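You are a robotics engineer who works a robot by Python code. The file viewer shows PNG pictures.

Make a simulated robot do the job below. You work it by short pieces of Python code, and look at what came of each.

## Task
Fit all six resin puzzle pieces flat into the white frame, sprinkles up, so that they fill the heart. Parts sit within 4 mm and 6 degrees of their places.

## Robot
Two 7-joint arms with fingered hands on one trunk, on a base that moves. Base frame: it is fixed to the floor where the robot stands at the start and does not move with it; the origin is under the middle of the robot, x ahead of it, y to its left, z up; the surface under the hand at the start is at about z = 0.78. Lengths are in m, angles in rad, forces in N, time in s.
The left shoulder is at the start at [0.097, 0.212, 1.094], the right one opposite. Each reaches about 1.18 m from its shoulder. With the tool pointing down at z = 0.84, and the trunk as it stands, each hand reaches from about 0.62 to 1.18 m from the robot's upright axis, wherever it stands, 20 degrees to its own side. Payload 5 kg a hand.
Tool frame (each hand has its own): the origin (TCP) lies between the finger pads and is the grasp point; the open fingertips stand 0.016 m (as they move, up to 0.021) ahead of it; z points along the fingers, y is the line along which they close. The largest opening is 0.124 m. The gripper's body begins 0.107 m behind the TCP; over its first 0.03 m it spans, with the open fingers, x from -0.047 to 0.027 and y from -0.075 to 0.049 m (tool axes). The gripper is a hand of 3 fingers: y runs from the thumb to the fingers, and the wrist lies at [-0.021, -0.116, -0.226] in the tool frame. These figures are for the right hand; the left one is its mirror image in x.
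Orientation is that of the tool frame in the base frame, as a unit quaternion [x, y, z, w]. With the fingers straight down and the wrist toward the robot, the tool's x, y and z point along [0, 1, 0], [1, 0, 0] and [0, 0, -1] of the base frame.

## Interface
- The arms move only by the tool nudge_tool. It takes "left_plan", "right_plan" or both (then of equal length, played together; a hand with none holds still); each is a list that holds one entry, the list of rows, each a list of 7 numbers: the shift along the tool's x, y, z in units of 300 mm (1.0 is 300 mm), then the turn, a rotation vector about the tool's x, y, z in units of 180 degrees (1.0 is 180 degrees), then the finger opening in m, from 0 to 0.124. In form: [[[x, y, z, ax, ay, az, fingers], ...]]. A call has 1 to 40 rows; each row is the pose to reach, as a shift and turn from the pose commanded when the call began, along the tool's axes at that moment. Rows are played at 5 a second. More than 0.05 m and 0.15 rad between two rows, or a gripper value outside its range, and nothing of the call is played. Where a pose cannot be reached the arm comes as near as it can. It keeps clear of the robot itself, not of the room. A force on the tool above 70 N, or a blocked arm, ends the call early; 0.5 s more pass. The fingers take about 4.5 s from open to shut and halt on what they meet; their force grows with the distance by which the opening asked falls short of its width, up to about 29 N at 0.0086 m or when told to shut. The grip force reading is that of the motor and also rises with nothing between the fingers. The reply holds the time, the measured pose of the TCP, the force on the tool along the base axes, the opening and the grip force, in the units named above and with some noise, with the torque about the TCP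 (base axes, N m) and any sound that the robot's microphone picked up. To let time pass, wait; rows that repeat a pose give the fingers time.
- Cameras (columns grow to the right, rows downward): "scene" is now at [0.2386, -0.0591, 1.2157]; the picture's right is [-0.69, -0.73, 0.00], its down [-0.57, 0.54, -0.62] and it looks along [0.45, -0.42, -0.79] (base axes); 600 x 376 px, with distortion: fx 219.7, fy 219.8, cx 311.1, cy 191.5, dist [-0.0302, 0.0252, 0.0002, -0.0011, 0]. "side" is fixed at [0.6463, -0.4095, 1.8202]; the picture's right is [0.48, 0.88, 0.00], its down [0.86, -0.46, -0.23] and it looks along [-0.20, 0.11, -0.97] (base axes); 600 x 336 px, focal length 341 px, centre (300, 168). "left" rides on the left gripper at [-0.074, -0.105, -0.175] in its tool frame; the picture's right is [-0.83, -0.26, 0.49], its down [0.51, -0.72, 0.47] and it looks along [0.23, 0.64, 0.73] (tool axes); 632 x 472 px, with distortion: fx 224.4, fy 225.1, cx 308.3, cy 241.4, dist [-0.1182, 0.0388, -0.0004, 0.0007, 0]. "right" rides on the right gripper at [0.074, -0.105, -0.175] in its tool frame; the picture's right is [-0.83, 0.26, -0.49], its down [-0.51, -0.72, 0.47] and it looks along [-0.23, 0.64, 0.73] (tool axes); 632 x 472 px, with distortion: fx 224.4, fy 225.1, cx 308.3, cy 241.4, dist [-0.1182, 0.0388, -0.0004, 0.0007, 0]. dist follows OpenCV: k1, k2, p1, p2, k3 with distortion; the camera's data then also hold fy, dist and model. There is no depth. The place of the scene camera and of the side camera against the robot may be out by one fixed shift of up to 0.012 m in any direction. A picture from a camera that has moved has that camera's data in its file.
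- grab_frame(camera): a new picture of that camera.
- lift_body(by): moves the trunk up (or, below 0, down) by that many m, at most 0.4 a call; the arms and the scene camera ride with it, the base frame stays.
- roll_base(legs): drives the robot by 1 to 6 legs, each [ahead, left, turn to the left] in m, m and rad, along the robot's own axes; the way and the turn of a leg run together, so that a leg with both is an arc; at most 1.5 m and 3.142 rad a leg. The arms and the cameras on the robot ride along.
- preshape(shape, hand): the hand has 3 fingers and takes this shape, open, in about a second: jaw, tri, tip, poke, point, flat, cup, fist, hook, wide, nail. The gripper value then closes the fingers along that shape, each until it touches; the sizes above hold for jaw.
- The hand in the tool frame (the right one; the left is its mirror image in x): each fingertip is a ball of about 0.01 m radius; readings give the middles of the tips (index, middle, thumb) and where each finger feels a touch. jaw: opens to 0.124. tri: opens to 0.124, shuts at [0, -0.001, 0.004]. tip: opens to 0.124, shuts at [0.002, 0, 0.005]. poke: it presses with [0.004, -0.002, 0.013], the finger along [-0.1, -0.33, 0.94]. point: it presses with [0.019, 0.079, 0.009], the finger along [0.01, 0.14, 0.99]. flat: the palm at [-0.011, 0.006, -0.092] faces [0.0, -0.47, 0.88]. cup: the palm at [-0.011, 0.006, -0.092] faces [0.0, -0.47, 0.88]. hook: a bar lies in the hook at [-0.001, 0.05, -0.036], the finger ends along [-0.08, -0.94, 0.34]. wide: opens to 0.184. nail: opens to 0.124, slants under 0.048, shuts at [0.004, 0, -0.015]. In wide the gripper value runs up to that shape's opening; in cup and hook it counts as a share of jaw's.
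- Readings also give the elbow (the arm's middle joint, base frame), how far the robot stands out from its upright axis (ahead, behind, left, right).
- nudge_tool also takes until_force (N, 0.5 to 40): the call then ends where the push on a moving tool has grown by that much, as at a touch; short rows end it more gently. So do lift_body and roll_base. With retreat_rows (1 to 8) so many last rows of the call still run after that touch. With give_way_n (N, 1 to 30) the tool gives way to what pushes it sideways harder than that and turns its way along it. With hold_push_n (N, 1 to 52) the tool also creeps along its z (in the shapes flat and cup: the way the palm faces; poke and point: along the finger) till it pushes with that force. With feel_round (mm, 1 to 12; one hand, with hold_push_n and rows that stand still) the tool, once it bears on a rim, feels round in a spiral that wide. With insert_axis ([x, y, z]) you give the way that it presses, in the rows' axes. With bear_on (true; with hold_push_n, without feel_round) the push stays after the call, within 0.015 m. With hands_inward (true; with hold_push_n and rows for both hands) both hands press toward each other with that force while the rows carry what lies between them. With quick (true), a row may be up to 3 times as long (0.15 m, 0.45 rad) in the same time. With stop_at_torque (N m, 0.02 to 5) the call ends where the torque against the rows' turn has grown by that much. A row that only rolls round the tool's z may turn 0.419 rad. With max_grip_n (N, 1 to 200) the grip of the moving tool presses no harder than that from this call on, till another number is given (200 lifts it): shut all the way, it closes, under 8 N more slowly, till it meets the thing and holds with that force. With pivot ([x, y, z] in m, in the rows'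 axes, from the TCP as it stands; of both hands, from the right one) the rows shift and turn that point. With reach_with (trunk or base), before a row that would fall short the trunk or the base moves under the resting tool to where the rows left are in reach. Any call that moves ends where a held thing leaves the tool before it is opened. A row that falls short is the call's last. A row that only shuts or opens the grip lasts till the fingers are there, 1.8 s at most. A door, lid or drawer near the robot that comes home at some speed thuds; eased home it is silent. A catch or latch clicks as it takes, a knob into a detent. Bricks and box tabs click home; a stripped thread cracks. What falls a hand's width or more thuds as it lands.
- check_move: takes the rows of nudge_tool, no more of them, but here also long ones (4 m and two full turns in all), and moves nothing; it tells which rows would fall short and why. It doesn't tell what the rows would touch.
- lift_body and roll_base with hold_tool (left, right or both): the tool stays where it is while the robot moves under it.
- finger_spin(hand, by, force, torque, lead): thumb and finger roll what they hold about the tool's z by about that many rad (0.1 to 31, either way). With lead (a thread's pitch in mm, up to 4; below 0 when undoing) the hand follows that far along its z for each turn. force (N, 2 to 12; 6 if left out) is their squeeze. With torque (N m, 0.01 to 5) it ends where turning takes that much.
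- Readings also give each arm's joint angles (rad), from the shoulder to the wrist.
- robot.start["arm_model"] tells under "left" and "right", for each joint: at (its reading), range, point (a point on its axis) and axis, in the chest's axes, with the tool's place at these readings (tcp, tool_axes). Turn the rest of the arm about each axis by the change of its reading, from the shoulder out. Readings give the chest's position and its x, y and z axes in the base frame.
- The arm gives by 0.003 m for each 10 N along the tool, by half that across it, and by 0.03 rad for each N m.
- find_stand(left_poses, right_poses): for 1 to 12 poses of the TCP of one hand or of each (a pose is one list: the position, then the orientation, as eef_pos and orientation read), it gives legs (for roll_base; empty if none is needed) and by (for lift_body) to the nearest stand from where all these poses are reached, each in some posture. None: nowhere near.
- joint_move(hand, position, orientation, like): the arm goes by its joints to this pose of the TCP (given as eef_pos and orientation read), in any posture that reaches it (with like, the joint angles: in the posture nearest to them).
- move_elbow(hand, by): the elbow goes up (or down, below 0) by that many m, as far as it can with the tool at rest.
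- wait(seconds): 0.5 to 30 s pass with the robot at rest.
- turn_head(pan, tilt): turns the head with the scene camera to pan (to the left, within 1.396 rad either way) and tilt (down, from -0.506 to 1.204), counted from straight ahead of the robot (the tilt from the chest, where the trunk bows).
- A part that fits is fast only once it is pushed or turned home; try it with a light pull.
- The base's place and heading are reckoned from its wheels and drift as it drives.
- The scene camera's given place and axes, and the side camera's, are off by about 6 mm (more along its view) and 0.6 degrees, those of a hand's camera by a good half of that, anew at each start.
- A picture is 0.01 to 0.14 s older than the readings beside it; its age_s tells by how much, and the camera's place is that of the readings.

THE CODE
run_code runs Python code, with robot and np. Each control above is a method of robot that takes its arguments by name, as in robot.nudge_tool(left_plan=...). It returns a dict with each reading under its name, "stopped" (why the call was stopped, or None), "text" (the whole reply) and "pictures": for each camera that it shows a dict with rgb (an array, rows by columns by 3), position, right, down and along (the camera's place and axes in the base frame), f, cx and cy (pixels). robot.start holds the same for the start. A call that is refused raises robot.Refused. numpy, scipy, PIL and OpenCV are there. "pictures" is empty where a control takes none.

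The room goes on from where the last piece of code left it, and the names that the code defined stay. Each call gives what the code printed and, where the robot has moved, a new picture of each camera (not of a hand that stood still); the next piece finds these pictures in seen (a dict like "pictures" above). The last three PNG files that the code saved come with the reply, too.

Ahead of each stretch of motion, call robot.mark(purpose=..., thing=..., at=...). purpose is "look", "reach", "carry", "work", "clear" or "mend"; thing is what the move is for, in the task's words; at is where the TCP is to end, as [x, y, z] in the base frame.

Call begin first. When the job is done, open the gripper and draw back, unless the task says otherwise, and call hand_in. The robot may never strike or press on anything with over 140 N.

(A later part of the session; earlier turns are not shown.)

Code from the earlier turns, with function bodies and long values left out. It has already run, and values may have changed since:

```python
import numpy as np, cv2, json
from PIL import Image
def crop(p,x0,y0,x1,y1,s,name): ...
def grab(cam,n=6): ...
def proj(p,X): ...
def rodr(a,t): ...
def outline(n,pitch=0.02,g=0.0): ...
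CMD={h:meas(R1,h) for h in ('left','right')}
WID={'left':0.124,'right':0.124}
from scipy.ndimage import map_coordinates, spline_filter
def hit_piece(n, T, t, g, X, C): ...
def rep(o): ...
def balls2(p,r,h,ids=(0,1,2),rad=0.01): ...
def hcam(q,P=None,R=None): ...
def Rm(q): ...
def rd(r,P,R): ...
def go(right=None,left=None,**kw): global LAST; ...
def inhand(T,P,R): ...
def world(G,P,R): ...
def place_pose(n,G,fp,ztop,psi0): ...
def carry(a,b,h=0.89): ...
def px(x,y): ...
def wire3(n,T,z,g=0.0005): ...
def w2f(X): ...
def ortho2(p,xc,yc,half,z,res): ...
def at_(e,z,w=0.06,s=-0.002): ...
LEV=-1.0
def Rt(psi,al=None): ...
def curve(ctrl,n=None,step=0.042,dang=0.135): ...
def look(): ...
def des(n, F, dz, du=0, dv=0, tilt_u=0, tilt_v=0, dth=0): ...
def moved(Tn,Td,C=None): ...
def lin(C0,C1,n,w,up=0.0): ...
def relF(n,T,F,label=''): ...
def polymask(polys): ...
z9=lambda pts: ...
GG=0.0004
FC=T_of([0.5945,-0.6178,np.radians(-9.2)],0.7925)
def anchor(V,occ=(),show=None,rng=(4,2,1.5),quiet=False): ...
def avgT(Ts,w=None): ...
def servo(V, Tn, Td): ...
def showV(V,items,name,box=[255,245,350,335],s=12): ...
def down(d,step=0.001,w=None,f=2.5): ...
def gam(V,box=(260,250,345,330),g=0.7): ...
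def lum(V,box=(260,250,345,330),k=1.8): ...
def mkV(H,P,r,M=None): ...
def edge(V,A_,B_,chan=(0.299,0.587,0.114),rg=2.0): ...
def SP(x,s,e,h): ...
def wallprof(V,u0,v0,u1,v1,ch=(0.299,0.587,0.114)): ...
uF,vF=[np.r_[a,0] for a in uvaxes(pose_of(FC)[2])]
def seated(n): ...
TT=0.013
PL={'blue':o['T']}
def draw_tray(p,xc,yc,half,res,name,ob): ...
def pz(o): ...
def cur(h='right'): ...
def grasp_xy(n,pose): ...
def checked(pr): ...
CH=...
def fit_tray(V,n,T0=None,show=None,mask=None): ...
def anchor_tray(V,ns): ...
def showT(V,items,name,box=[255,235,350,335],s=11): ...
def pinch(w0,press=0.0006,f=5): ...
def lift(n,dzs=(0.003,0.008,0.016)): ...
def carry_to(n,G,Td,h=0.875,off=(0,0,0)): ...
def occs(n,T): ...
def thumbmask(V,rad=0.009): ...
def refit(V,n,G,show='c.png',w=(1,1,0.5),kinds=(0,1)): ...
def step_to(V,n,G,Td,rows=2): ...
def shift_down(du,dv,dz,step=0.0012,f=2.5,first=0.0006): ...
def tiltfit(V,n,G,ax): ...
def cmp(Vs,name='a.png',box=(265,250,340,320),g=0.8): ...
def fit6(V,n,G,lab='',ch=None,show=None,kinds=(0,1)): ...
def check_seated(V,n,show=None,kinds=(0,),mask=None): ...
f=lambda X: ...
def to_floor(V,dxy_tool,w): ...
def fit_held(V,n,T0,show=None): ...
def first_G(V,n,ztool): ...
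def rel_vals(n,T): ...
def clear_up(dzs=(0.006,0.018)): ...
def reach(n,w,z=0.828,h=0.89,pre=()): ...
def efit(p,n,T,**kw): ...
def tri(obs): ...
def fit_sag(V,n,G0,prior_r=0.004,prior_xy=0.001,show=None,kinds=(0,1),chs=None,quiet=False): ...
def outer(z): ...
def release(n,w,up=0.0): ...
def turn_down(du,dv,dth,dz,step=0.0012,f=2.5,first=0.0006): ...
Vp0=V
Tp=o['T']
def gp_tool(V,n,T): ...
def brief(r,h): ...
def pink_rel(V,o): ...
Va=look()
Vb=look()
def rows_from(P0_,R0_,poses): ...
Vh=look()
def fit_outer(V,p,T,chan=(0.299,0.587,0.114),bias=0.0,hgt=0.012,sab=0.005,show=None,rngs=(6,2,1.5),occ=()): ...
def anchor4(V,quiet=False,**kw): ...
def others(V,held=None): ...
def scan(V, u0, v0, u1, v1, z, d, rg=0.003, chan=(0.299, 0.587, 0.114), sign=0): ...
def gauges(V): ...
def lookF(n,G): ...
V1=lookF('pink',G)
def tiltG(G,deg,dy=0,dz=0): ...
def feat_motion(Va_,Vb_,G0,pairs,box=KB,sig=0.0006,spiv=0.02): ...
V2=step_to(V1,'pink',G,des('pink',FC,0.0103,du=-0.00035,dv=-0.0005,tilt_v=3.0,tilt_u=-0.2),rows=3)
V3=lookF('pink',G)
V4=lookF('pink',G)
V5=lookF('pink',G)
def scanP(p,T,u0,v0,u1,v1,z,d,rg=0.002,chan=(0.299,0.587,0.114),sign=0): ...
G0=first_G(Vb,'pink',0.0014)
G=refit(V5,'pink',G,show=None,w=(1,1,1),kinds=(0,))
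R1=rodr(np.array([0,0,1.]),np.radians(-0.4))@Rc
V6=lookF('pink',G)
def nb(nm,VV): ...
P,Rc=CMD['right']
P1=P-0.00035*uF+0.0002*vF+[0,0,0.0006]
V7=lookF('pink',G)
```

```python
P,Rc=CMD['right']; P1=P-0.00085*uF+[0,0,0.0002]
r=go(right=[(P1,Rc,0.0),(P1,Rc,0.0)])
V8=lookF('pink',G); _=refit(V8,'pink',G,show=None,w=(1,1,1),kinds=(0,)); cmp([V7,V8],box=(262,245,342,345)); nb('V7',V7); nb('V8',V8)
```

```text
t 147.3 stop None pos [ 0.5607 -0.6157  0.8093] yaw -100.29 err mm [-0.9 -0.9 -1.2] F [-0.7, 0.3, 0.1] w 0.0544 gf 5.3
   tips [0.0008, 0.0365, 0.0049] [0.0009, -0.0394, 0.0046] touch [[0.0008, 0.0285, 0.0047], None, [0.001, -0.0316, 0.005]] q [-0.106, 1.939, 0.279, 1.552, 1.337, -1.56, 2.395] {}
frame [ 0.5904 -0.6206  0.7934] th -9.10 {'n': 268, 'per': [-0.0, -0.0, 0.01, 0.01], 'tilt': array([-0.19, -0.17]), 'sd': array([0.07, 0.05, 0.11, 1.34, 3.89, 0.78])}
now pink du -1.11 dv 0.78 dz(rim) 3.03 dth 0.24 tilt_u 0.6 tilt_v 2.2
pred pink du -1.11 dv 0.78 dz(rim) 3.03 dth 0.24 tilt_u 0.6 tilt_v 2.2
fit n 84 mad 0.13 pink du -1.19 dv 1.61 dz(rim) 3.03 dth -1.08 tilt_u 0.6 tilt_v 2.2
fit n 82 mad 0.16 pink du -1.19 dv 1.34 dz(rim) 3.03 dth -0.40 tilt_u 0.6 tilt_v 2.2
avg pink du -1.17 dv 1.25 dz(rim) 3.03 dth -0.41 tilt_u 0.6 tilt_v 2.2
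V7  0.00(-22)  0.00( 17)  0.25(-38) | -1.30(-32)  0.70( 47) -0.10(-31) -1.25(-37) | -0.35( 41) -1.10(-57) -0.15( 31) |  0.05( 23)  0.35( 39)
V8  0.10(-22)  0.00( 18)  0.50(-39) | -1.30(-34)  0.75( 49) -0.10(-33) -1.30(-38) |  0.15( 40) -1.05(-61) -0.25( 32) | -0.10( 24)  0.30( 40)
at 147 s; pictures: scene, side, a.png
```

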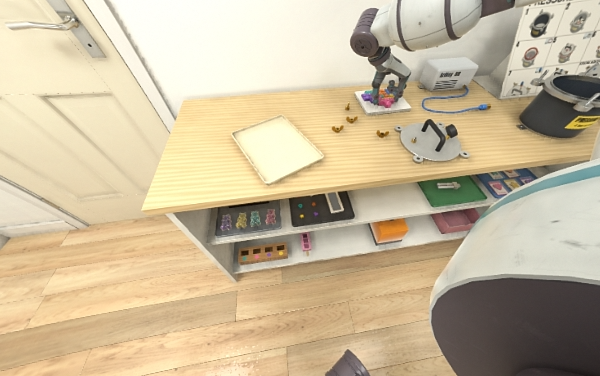

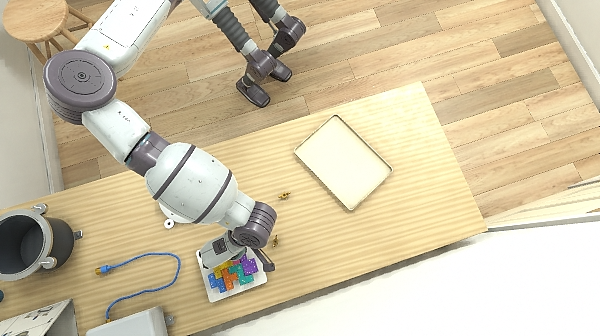

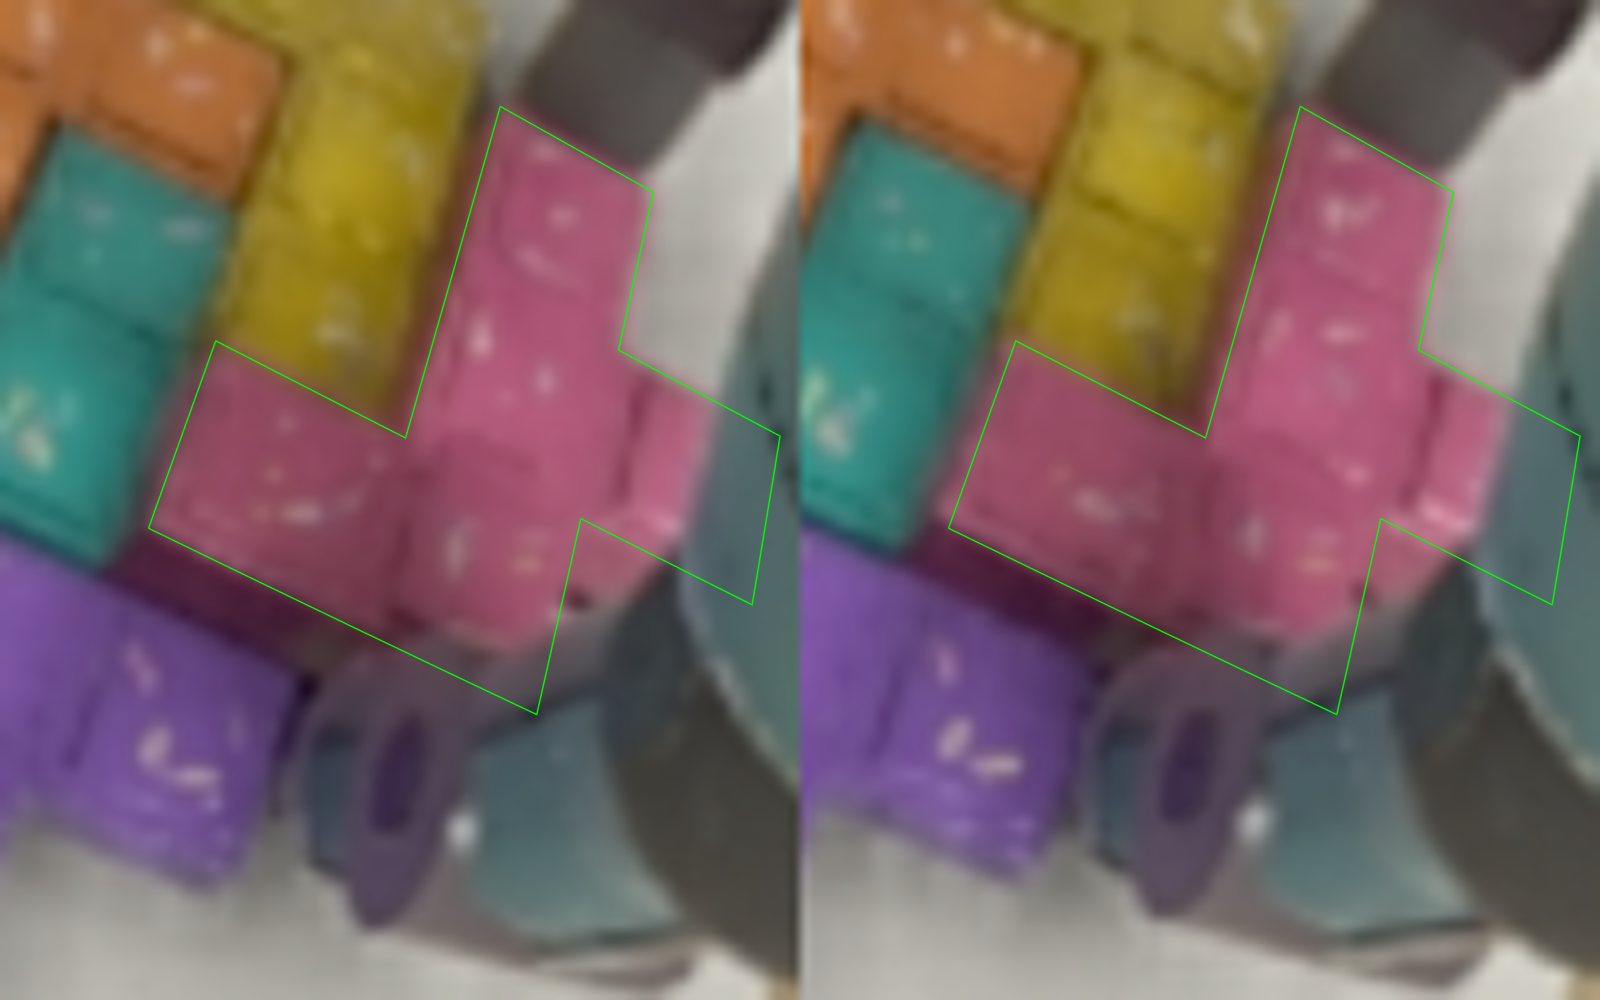

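```python
P1,Rc=CMD['right']
robot.mark(purpose="clear",thing="pink puzzle piece",at=(P1+[0,0,0.025]).tolist())
r=go(right=[(P1,Rc,0.068),(P1,Rc,0.068)])
V9=look(); anchor4(V9,chan=(0,0,1),sab=0.003); T9=check_seated(V9,'pink',mask=thumbmask(V9)); nb('V9',V9)
showV(V9,[(k,seated(k)) for k in list(PL)+['pink']],'a.png',box=[240,225,350,345],s=9); crop(V9['H'],240,225,350,345,9,'b.png')
```

```text
t 148.8 stop None pos [ 0.5608 -0.6156  0.8093] yaw -100.40 err mm [-0.8 -0.8 -1.2] F [0.3, 0.4, 0.2] w 0.0692 gf 0.0
   tips [-0.0001, 0.0446, 0.0056] [-0.0002, -0.0459, 0.0038] touch None q [-0.106, 1.941, 0.279, 1.55, 1.337, -1.56, 2.395] {}
frame [ 0.5903 -0.6208  0.7934] th -9.11 {'n': 267, 'per': [0.0, -0.01, 0.0, -0.01], 'tilt': array([-0.22, -0.14]), 'sd': array([0.07, 0.05, 0.11, 1.32, 3.55, 0.76])}
seated? n 70 mad 0.25 pink du -0.14 dv 0.74 dz(rim) -6.00 dth -0.32 tilt_u -0.0 tilt_v -0.0
V9  0.10(-23)  0.15( 21)  0.30(-39) | -1.25(-35)  0.75( 48) -0.15(-31) -1.25(-39) |  0.10( 36) -1.10(-65)  0.05( 36) |  0.00( 25)  0.30( 43)
at 149 s; pictures: scene, right, side, a.png, b.png
```

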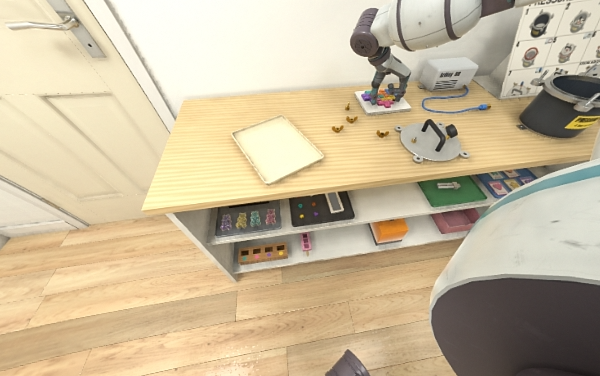

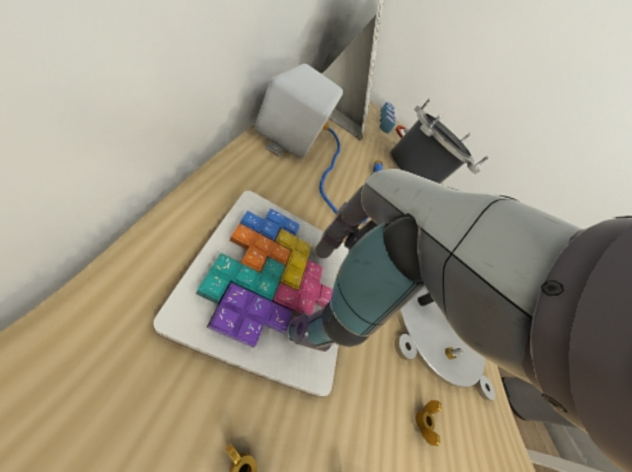

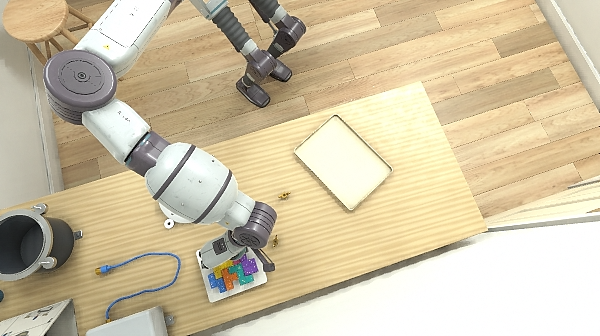

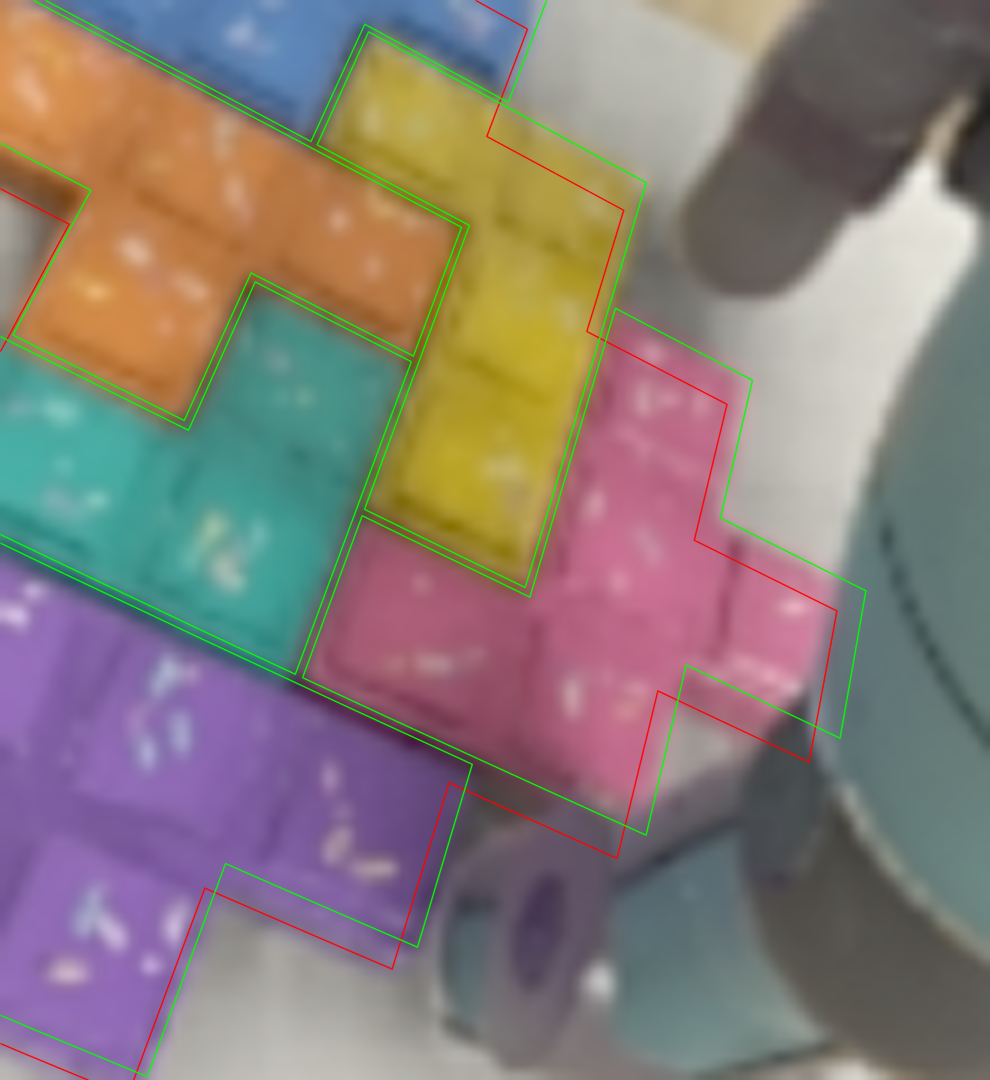

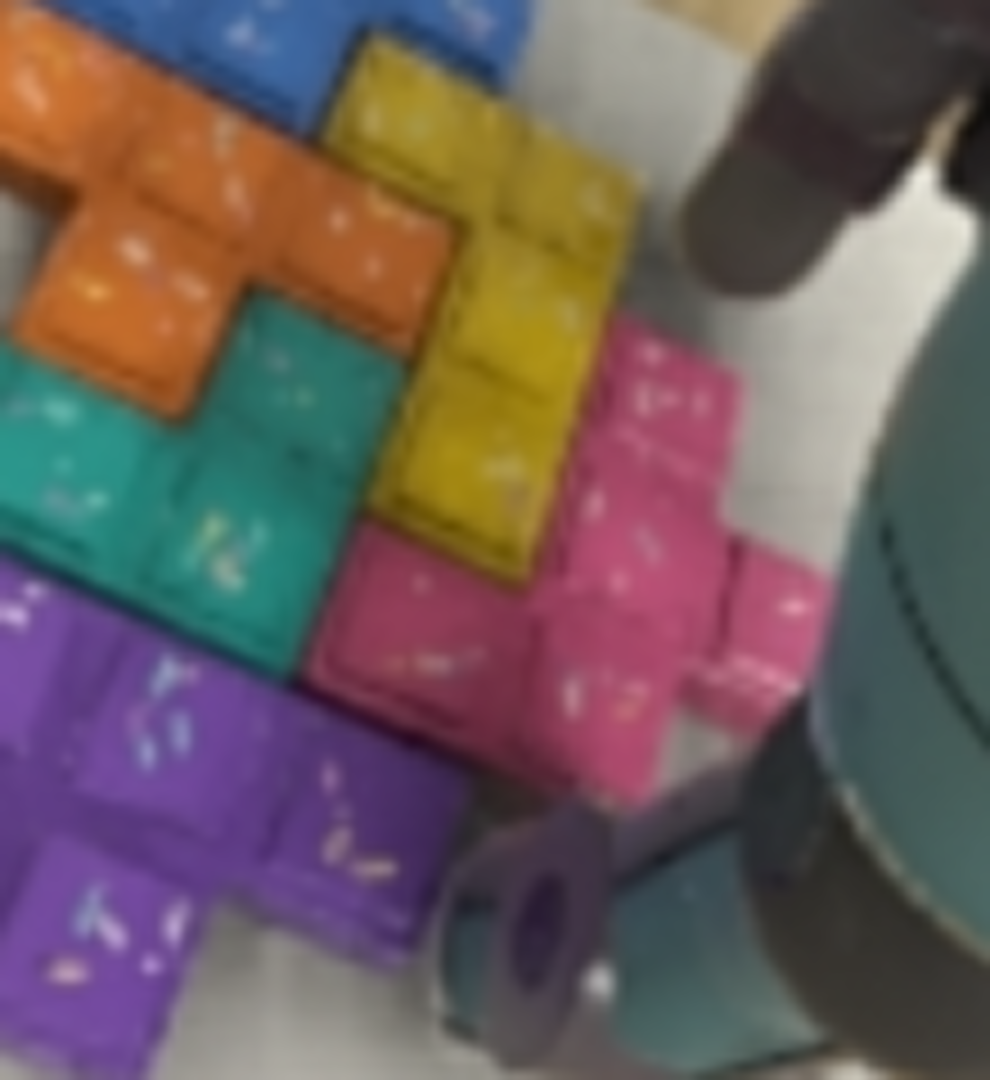

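```python
PL['pink']=T9
P,Rc=CMD['right']; w=WID['right']
pre=[(P-0.0004*vF+[0,0,0.004],Rc,w),(P-0.0012*vF+[0,0,0.014],Rc,w)]
a=cur(); a[:3]=pre[-1][0]; a1=a.copy(); a1[2]=0.90; b=np.r_[0.47,-0.60,0.96,-55,0.10,LEV]
robot.mark(purpose="clear",thing="pink puzzle piece",at=b[:3].tolist())
r=go(right=checked(pre+curve([a,a1,b],step=0.035,dang=0.12)))
VE=look(); anchor4(VE,chan=(0,0,1),sab=0.003); _=others(VE)
uv=proj(VE['p'],outer(0)); box=[int(uv[:,0].min()-5),int(uv[:,1].min()-5),int(uv[:,0].max()+5),int(min(471,uv[:,1].max()+8))]
crop(VE['H'],*box,8,'a.png')
S=grab('side'); crop(S,190,220,290,315,9,'b.png')
S2=grab('scene'); crop(S2,345,75,425,125,13,'c.png')
```

```text
t 151.8 stop None pos [ 0.4694 -0.5988  0.9592] yaw -55.09 err mm [-0.6  1.2 -0.8] F [-0.2, -0.1, -0.8] w 0.1011 gf 0.0
   tips [-0.0009, 0.0594, 0.005] [-0.0002, -0.0609, 0.0038] touch None q [0.344, 1.278, 0.702, 1.993, 0.731, -1.976, 1.288] {}
frame [ 0.5953 -0.6242  0.7907] th -9.31 {'n': 376, 'per': [-0.02, 0.01, -0.02, 0.01], 'tilt': array([-0.72,  0.2 ]), 'sd': array([0.11, 0.11, 0.34, 3.34, 2.73, 1.22])}
   n 106 mad 0.11 blue du -0.25 dv -1.17 dz(rim) -6.00 dth 0.07 tilt_u -0.0 tilt_v -0.0
   n 112 mad 0.12 yellow du 0.33 dv -2.12 dz(rim) -6.00 dth -1.74 tilt_u -0.0 tilt_v -0.0
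   n 83 mad 0.28 orange du -0.25 dv -0.95 dz(rim) -6.00 dth -0.74 tilt_u -0.0 tilt_v -0.0
   n 60 mad 0.09 purple du -0.58 dv -0.90 dz(rim) -6.00 dth -0.75 tilt_u -0.0 tilt_v -0.0
   n 99 mad 0.10 teal du -0.12 dv -0.96 dz(rim) -6.00 dth 0.01 tilt_u -0.0 tilt_v -0.0
   n 81 mad 0.10 pink du -0.23 dv -1.59 dz(rim) -6.00 dth 0.13 tilt_u -0.0 tilt_v -0.0
at 152 s; pictures: scene, right, side, a.png, b.png, c.png
```

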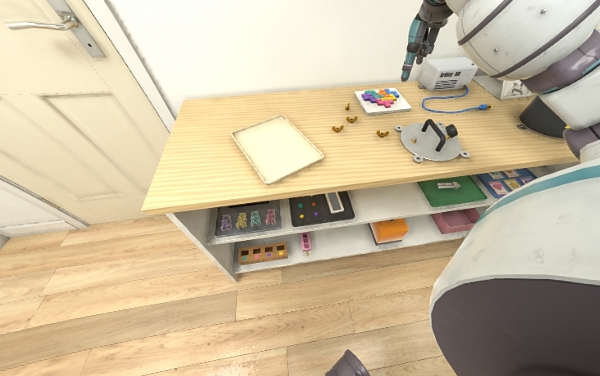

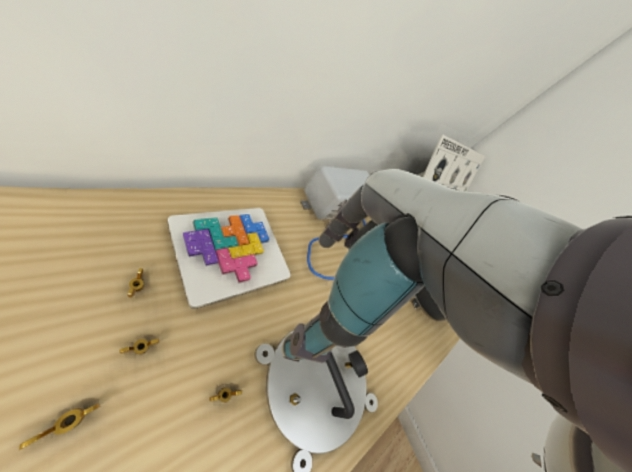

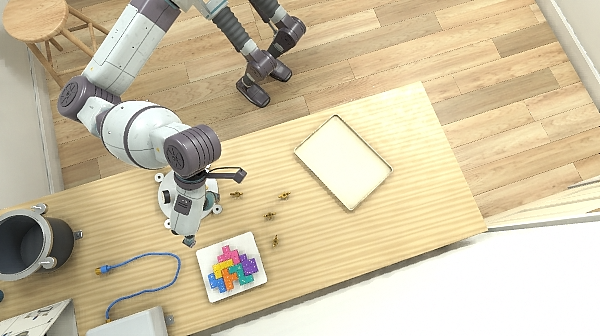

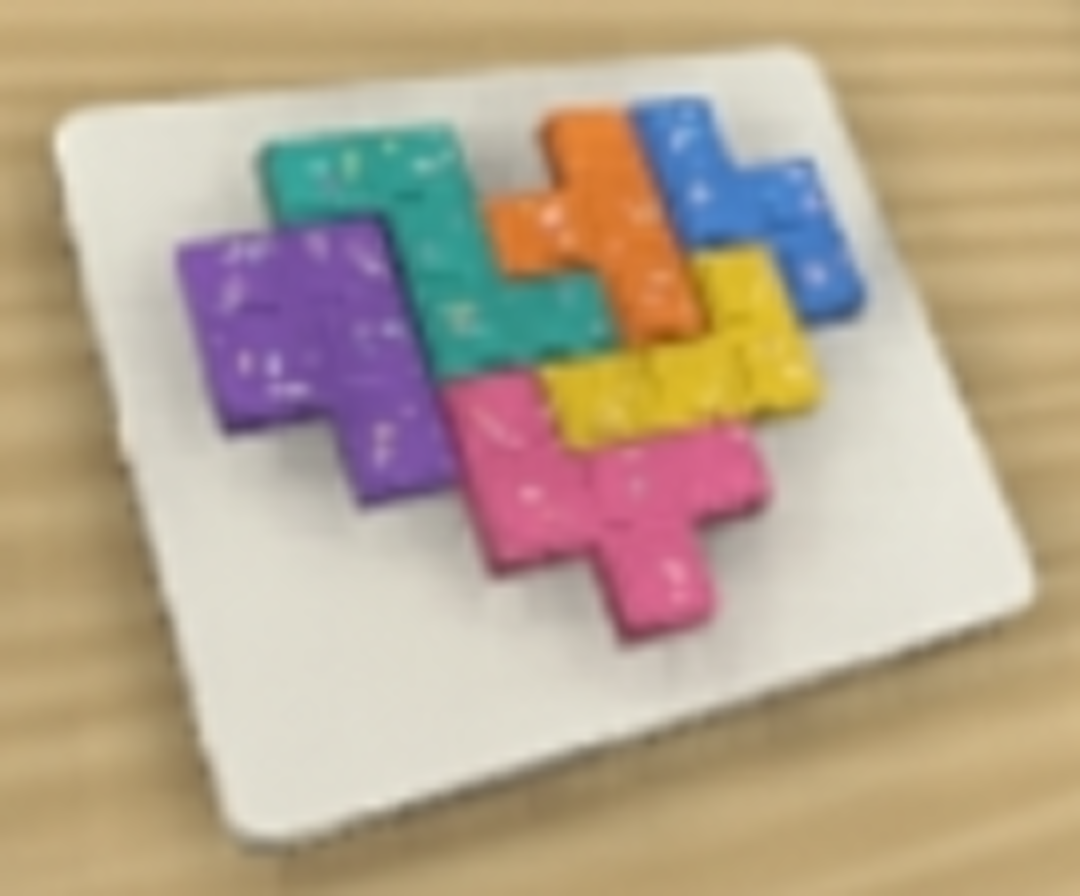

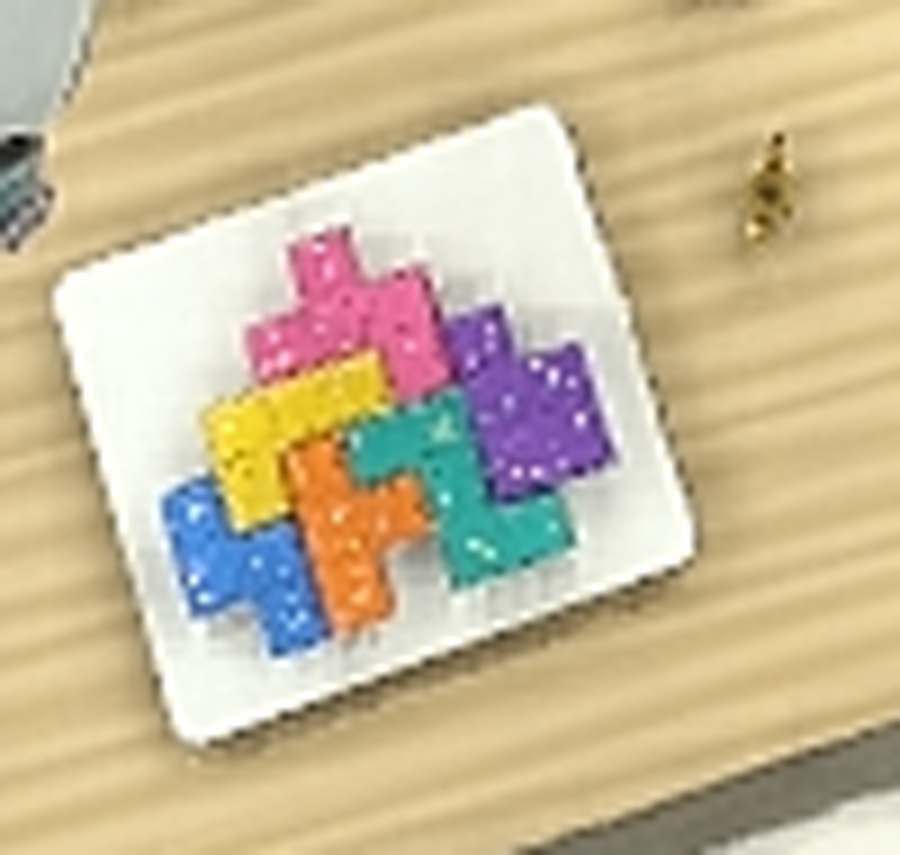

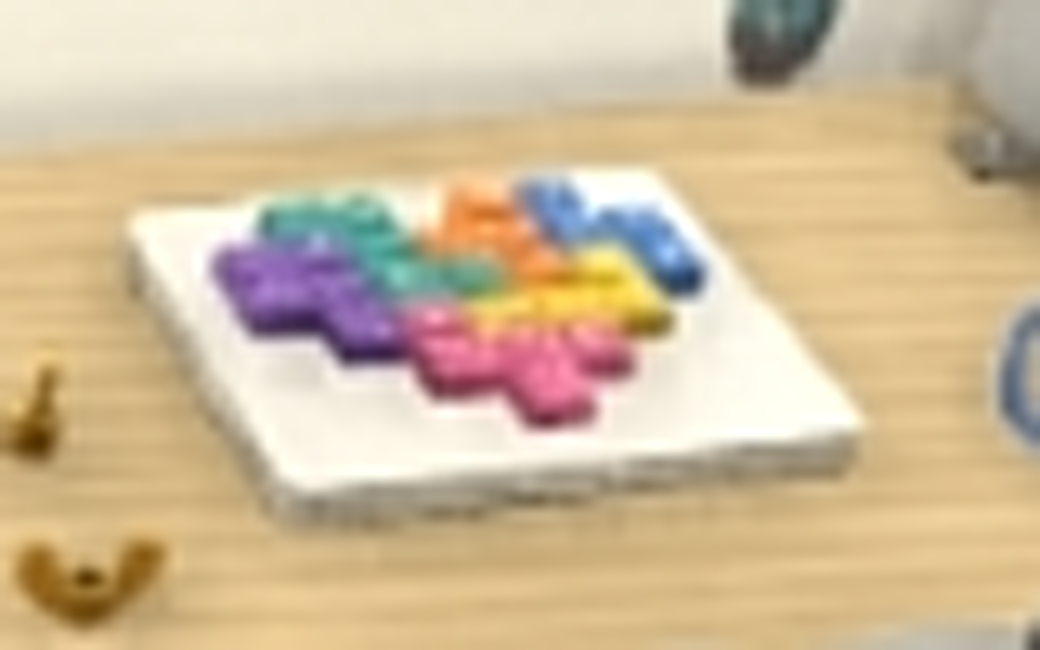

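```python
anchor4(VE,chan=(0.299,0.587,0.114),hgt=0.0,sab=0.003); _=others(VE)
print('close view'); _=others(V9)
s0=robot.start['pictures']['side']['rgb']; s1=S['rgb']
im=np.vstack([s0[90:336,0:500],s1[90:336,0:500]]); Image.fromarray(cv2.resize(im,None,fx=2.4,fy=2.4,interpolation=cv2.INTER_CUBIC)).save('a.png')
```

```text
frame [ 0.5923 -0.6215  0.7949] th -9.13 {'n': 376, 'per': [0.01, -0.03, 0.0, -0.01], 'tilt': array([-0.19, -0.29]), 'sd': array([0.14, 0.14, 0.4 , 3.28, 2.55, 1.2 ])}
   n 106 mad 0.10 blue du -0.22 dv -0.18 dz(rim) -6.00 dth -0.07 tilt_u -0.0 tilt_v -0.0
   n 112 mad 0.17 yellow du 0.55 dv -0.30 dz(rim) -6.00 dth -1.17 tilt_u -0.0 tilt_v -0.0
   n 83 mad 0.20 orange du 0.03 dv -0.23 dz(rim) -6.00 dth -0.73 tilt_u -0.0 tilt_v -0.0
   n 80 mad 0.12 purple du 0.09 dv -1.13 dz(rim) -6.00 dth -1.12 tilt_u -0.0 tilt_v -0.0
   n 100 mad 0.13 teal du 0.33 dv -0.02 dz(rim) -6.00 dth 0.47 tilt_u -0.0 tilt_v -0.0
   n 86 mad 0.22 pink du -0.07 dv 0.42 dz(rim) -6.00 dth -0.52 tilt_u -0.0 tilt_v -0.0
close view
   n 96 mad 0.19 blue du -0.43 dv 0.31 dz(rim) -6.00 dth 0.83 tilt_u -0.0 tilt_v -0.0
   n 93 mad 0.19 yellow du -0.18 dv 0.01 dz(rim) -6.00 dth -0.35 tilt_u -0.0 tilt_v -0.0
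   n 89 mad 0.33 orange du -0.76 dv 0.13 dz(rim) -6.00 dth -1.28 tilt_u -0.0 tilt_v -0.0
   n 75 mad 0.10 purple du -1.02 dv -0.18 dz(rim) -6.00 dth -0.05 tilt_u -0.0 tilt_v -0.0
   n 112 mad 0.19 teal du -0.60 dv -0.02 dz(rim) -6.00 dth -0.62 tilt_u -0.0 tilt_v -0.0
   n 96 mad 0.10 pink du -0.38 dv 0.53 dz(rim) -6.00 dth -0.40 tilt_u -0.0 tilt_v -0.0
at 152 s; pictures: a.png
```

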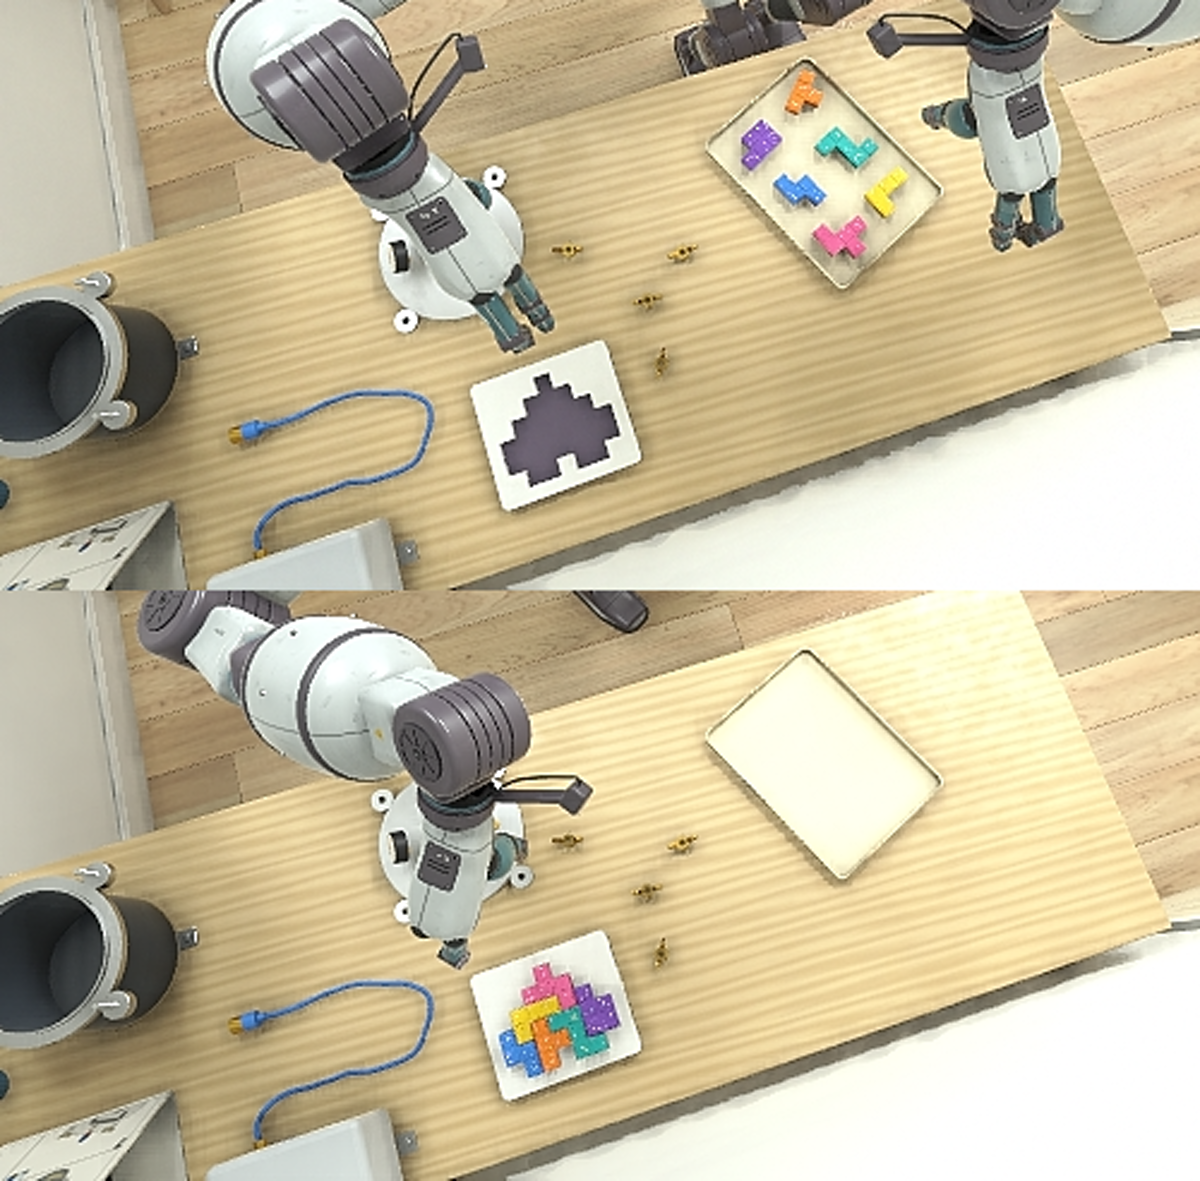

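Request:
hand_in()

```text
Handed in.
```

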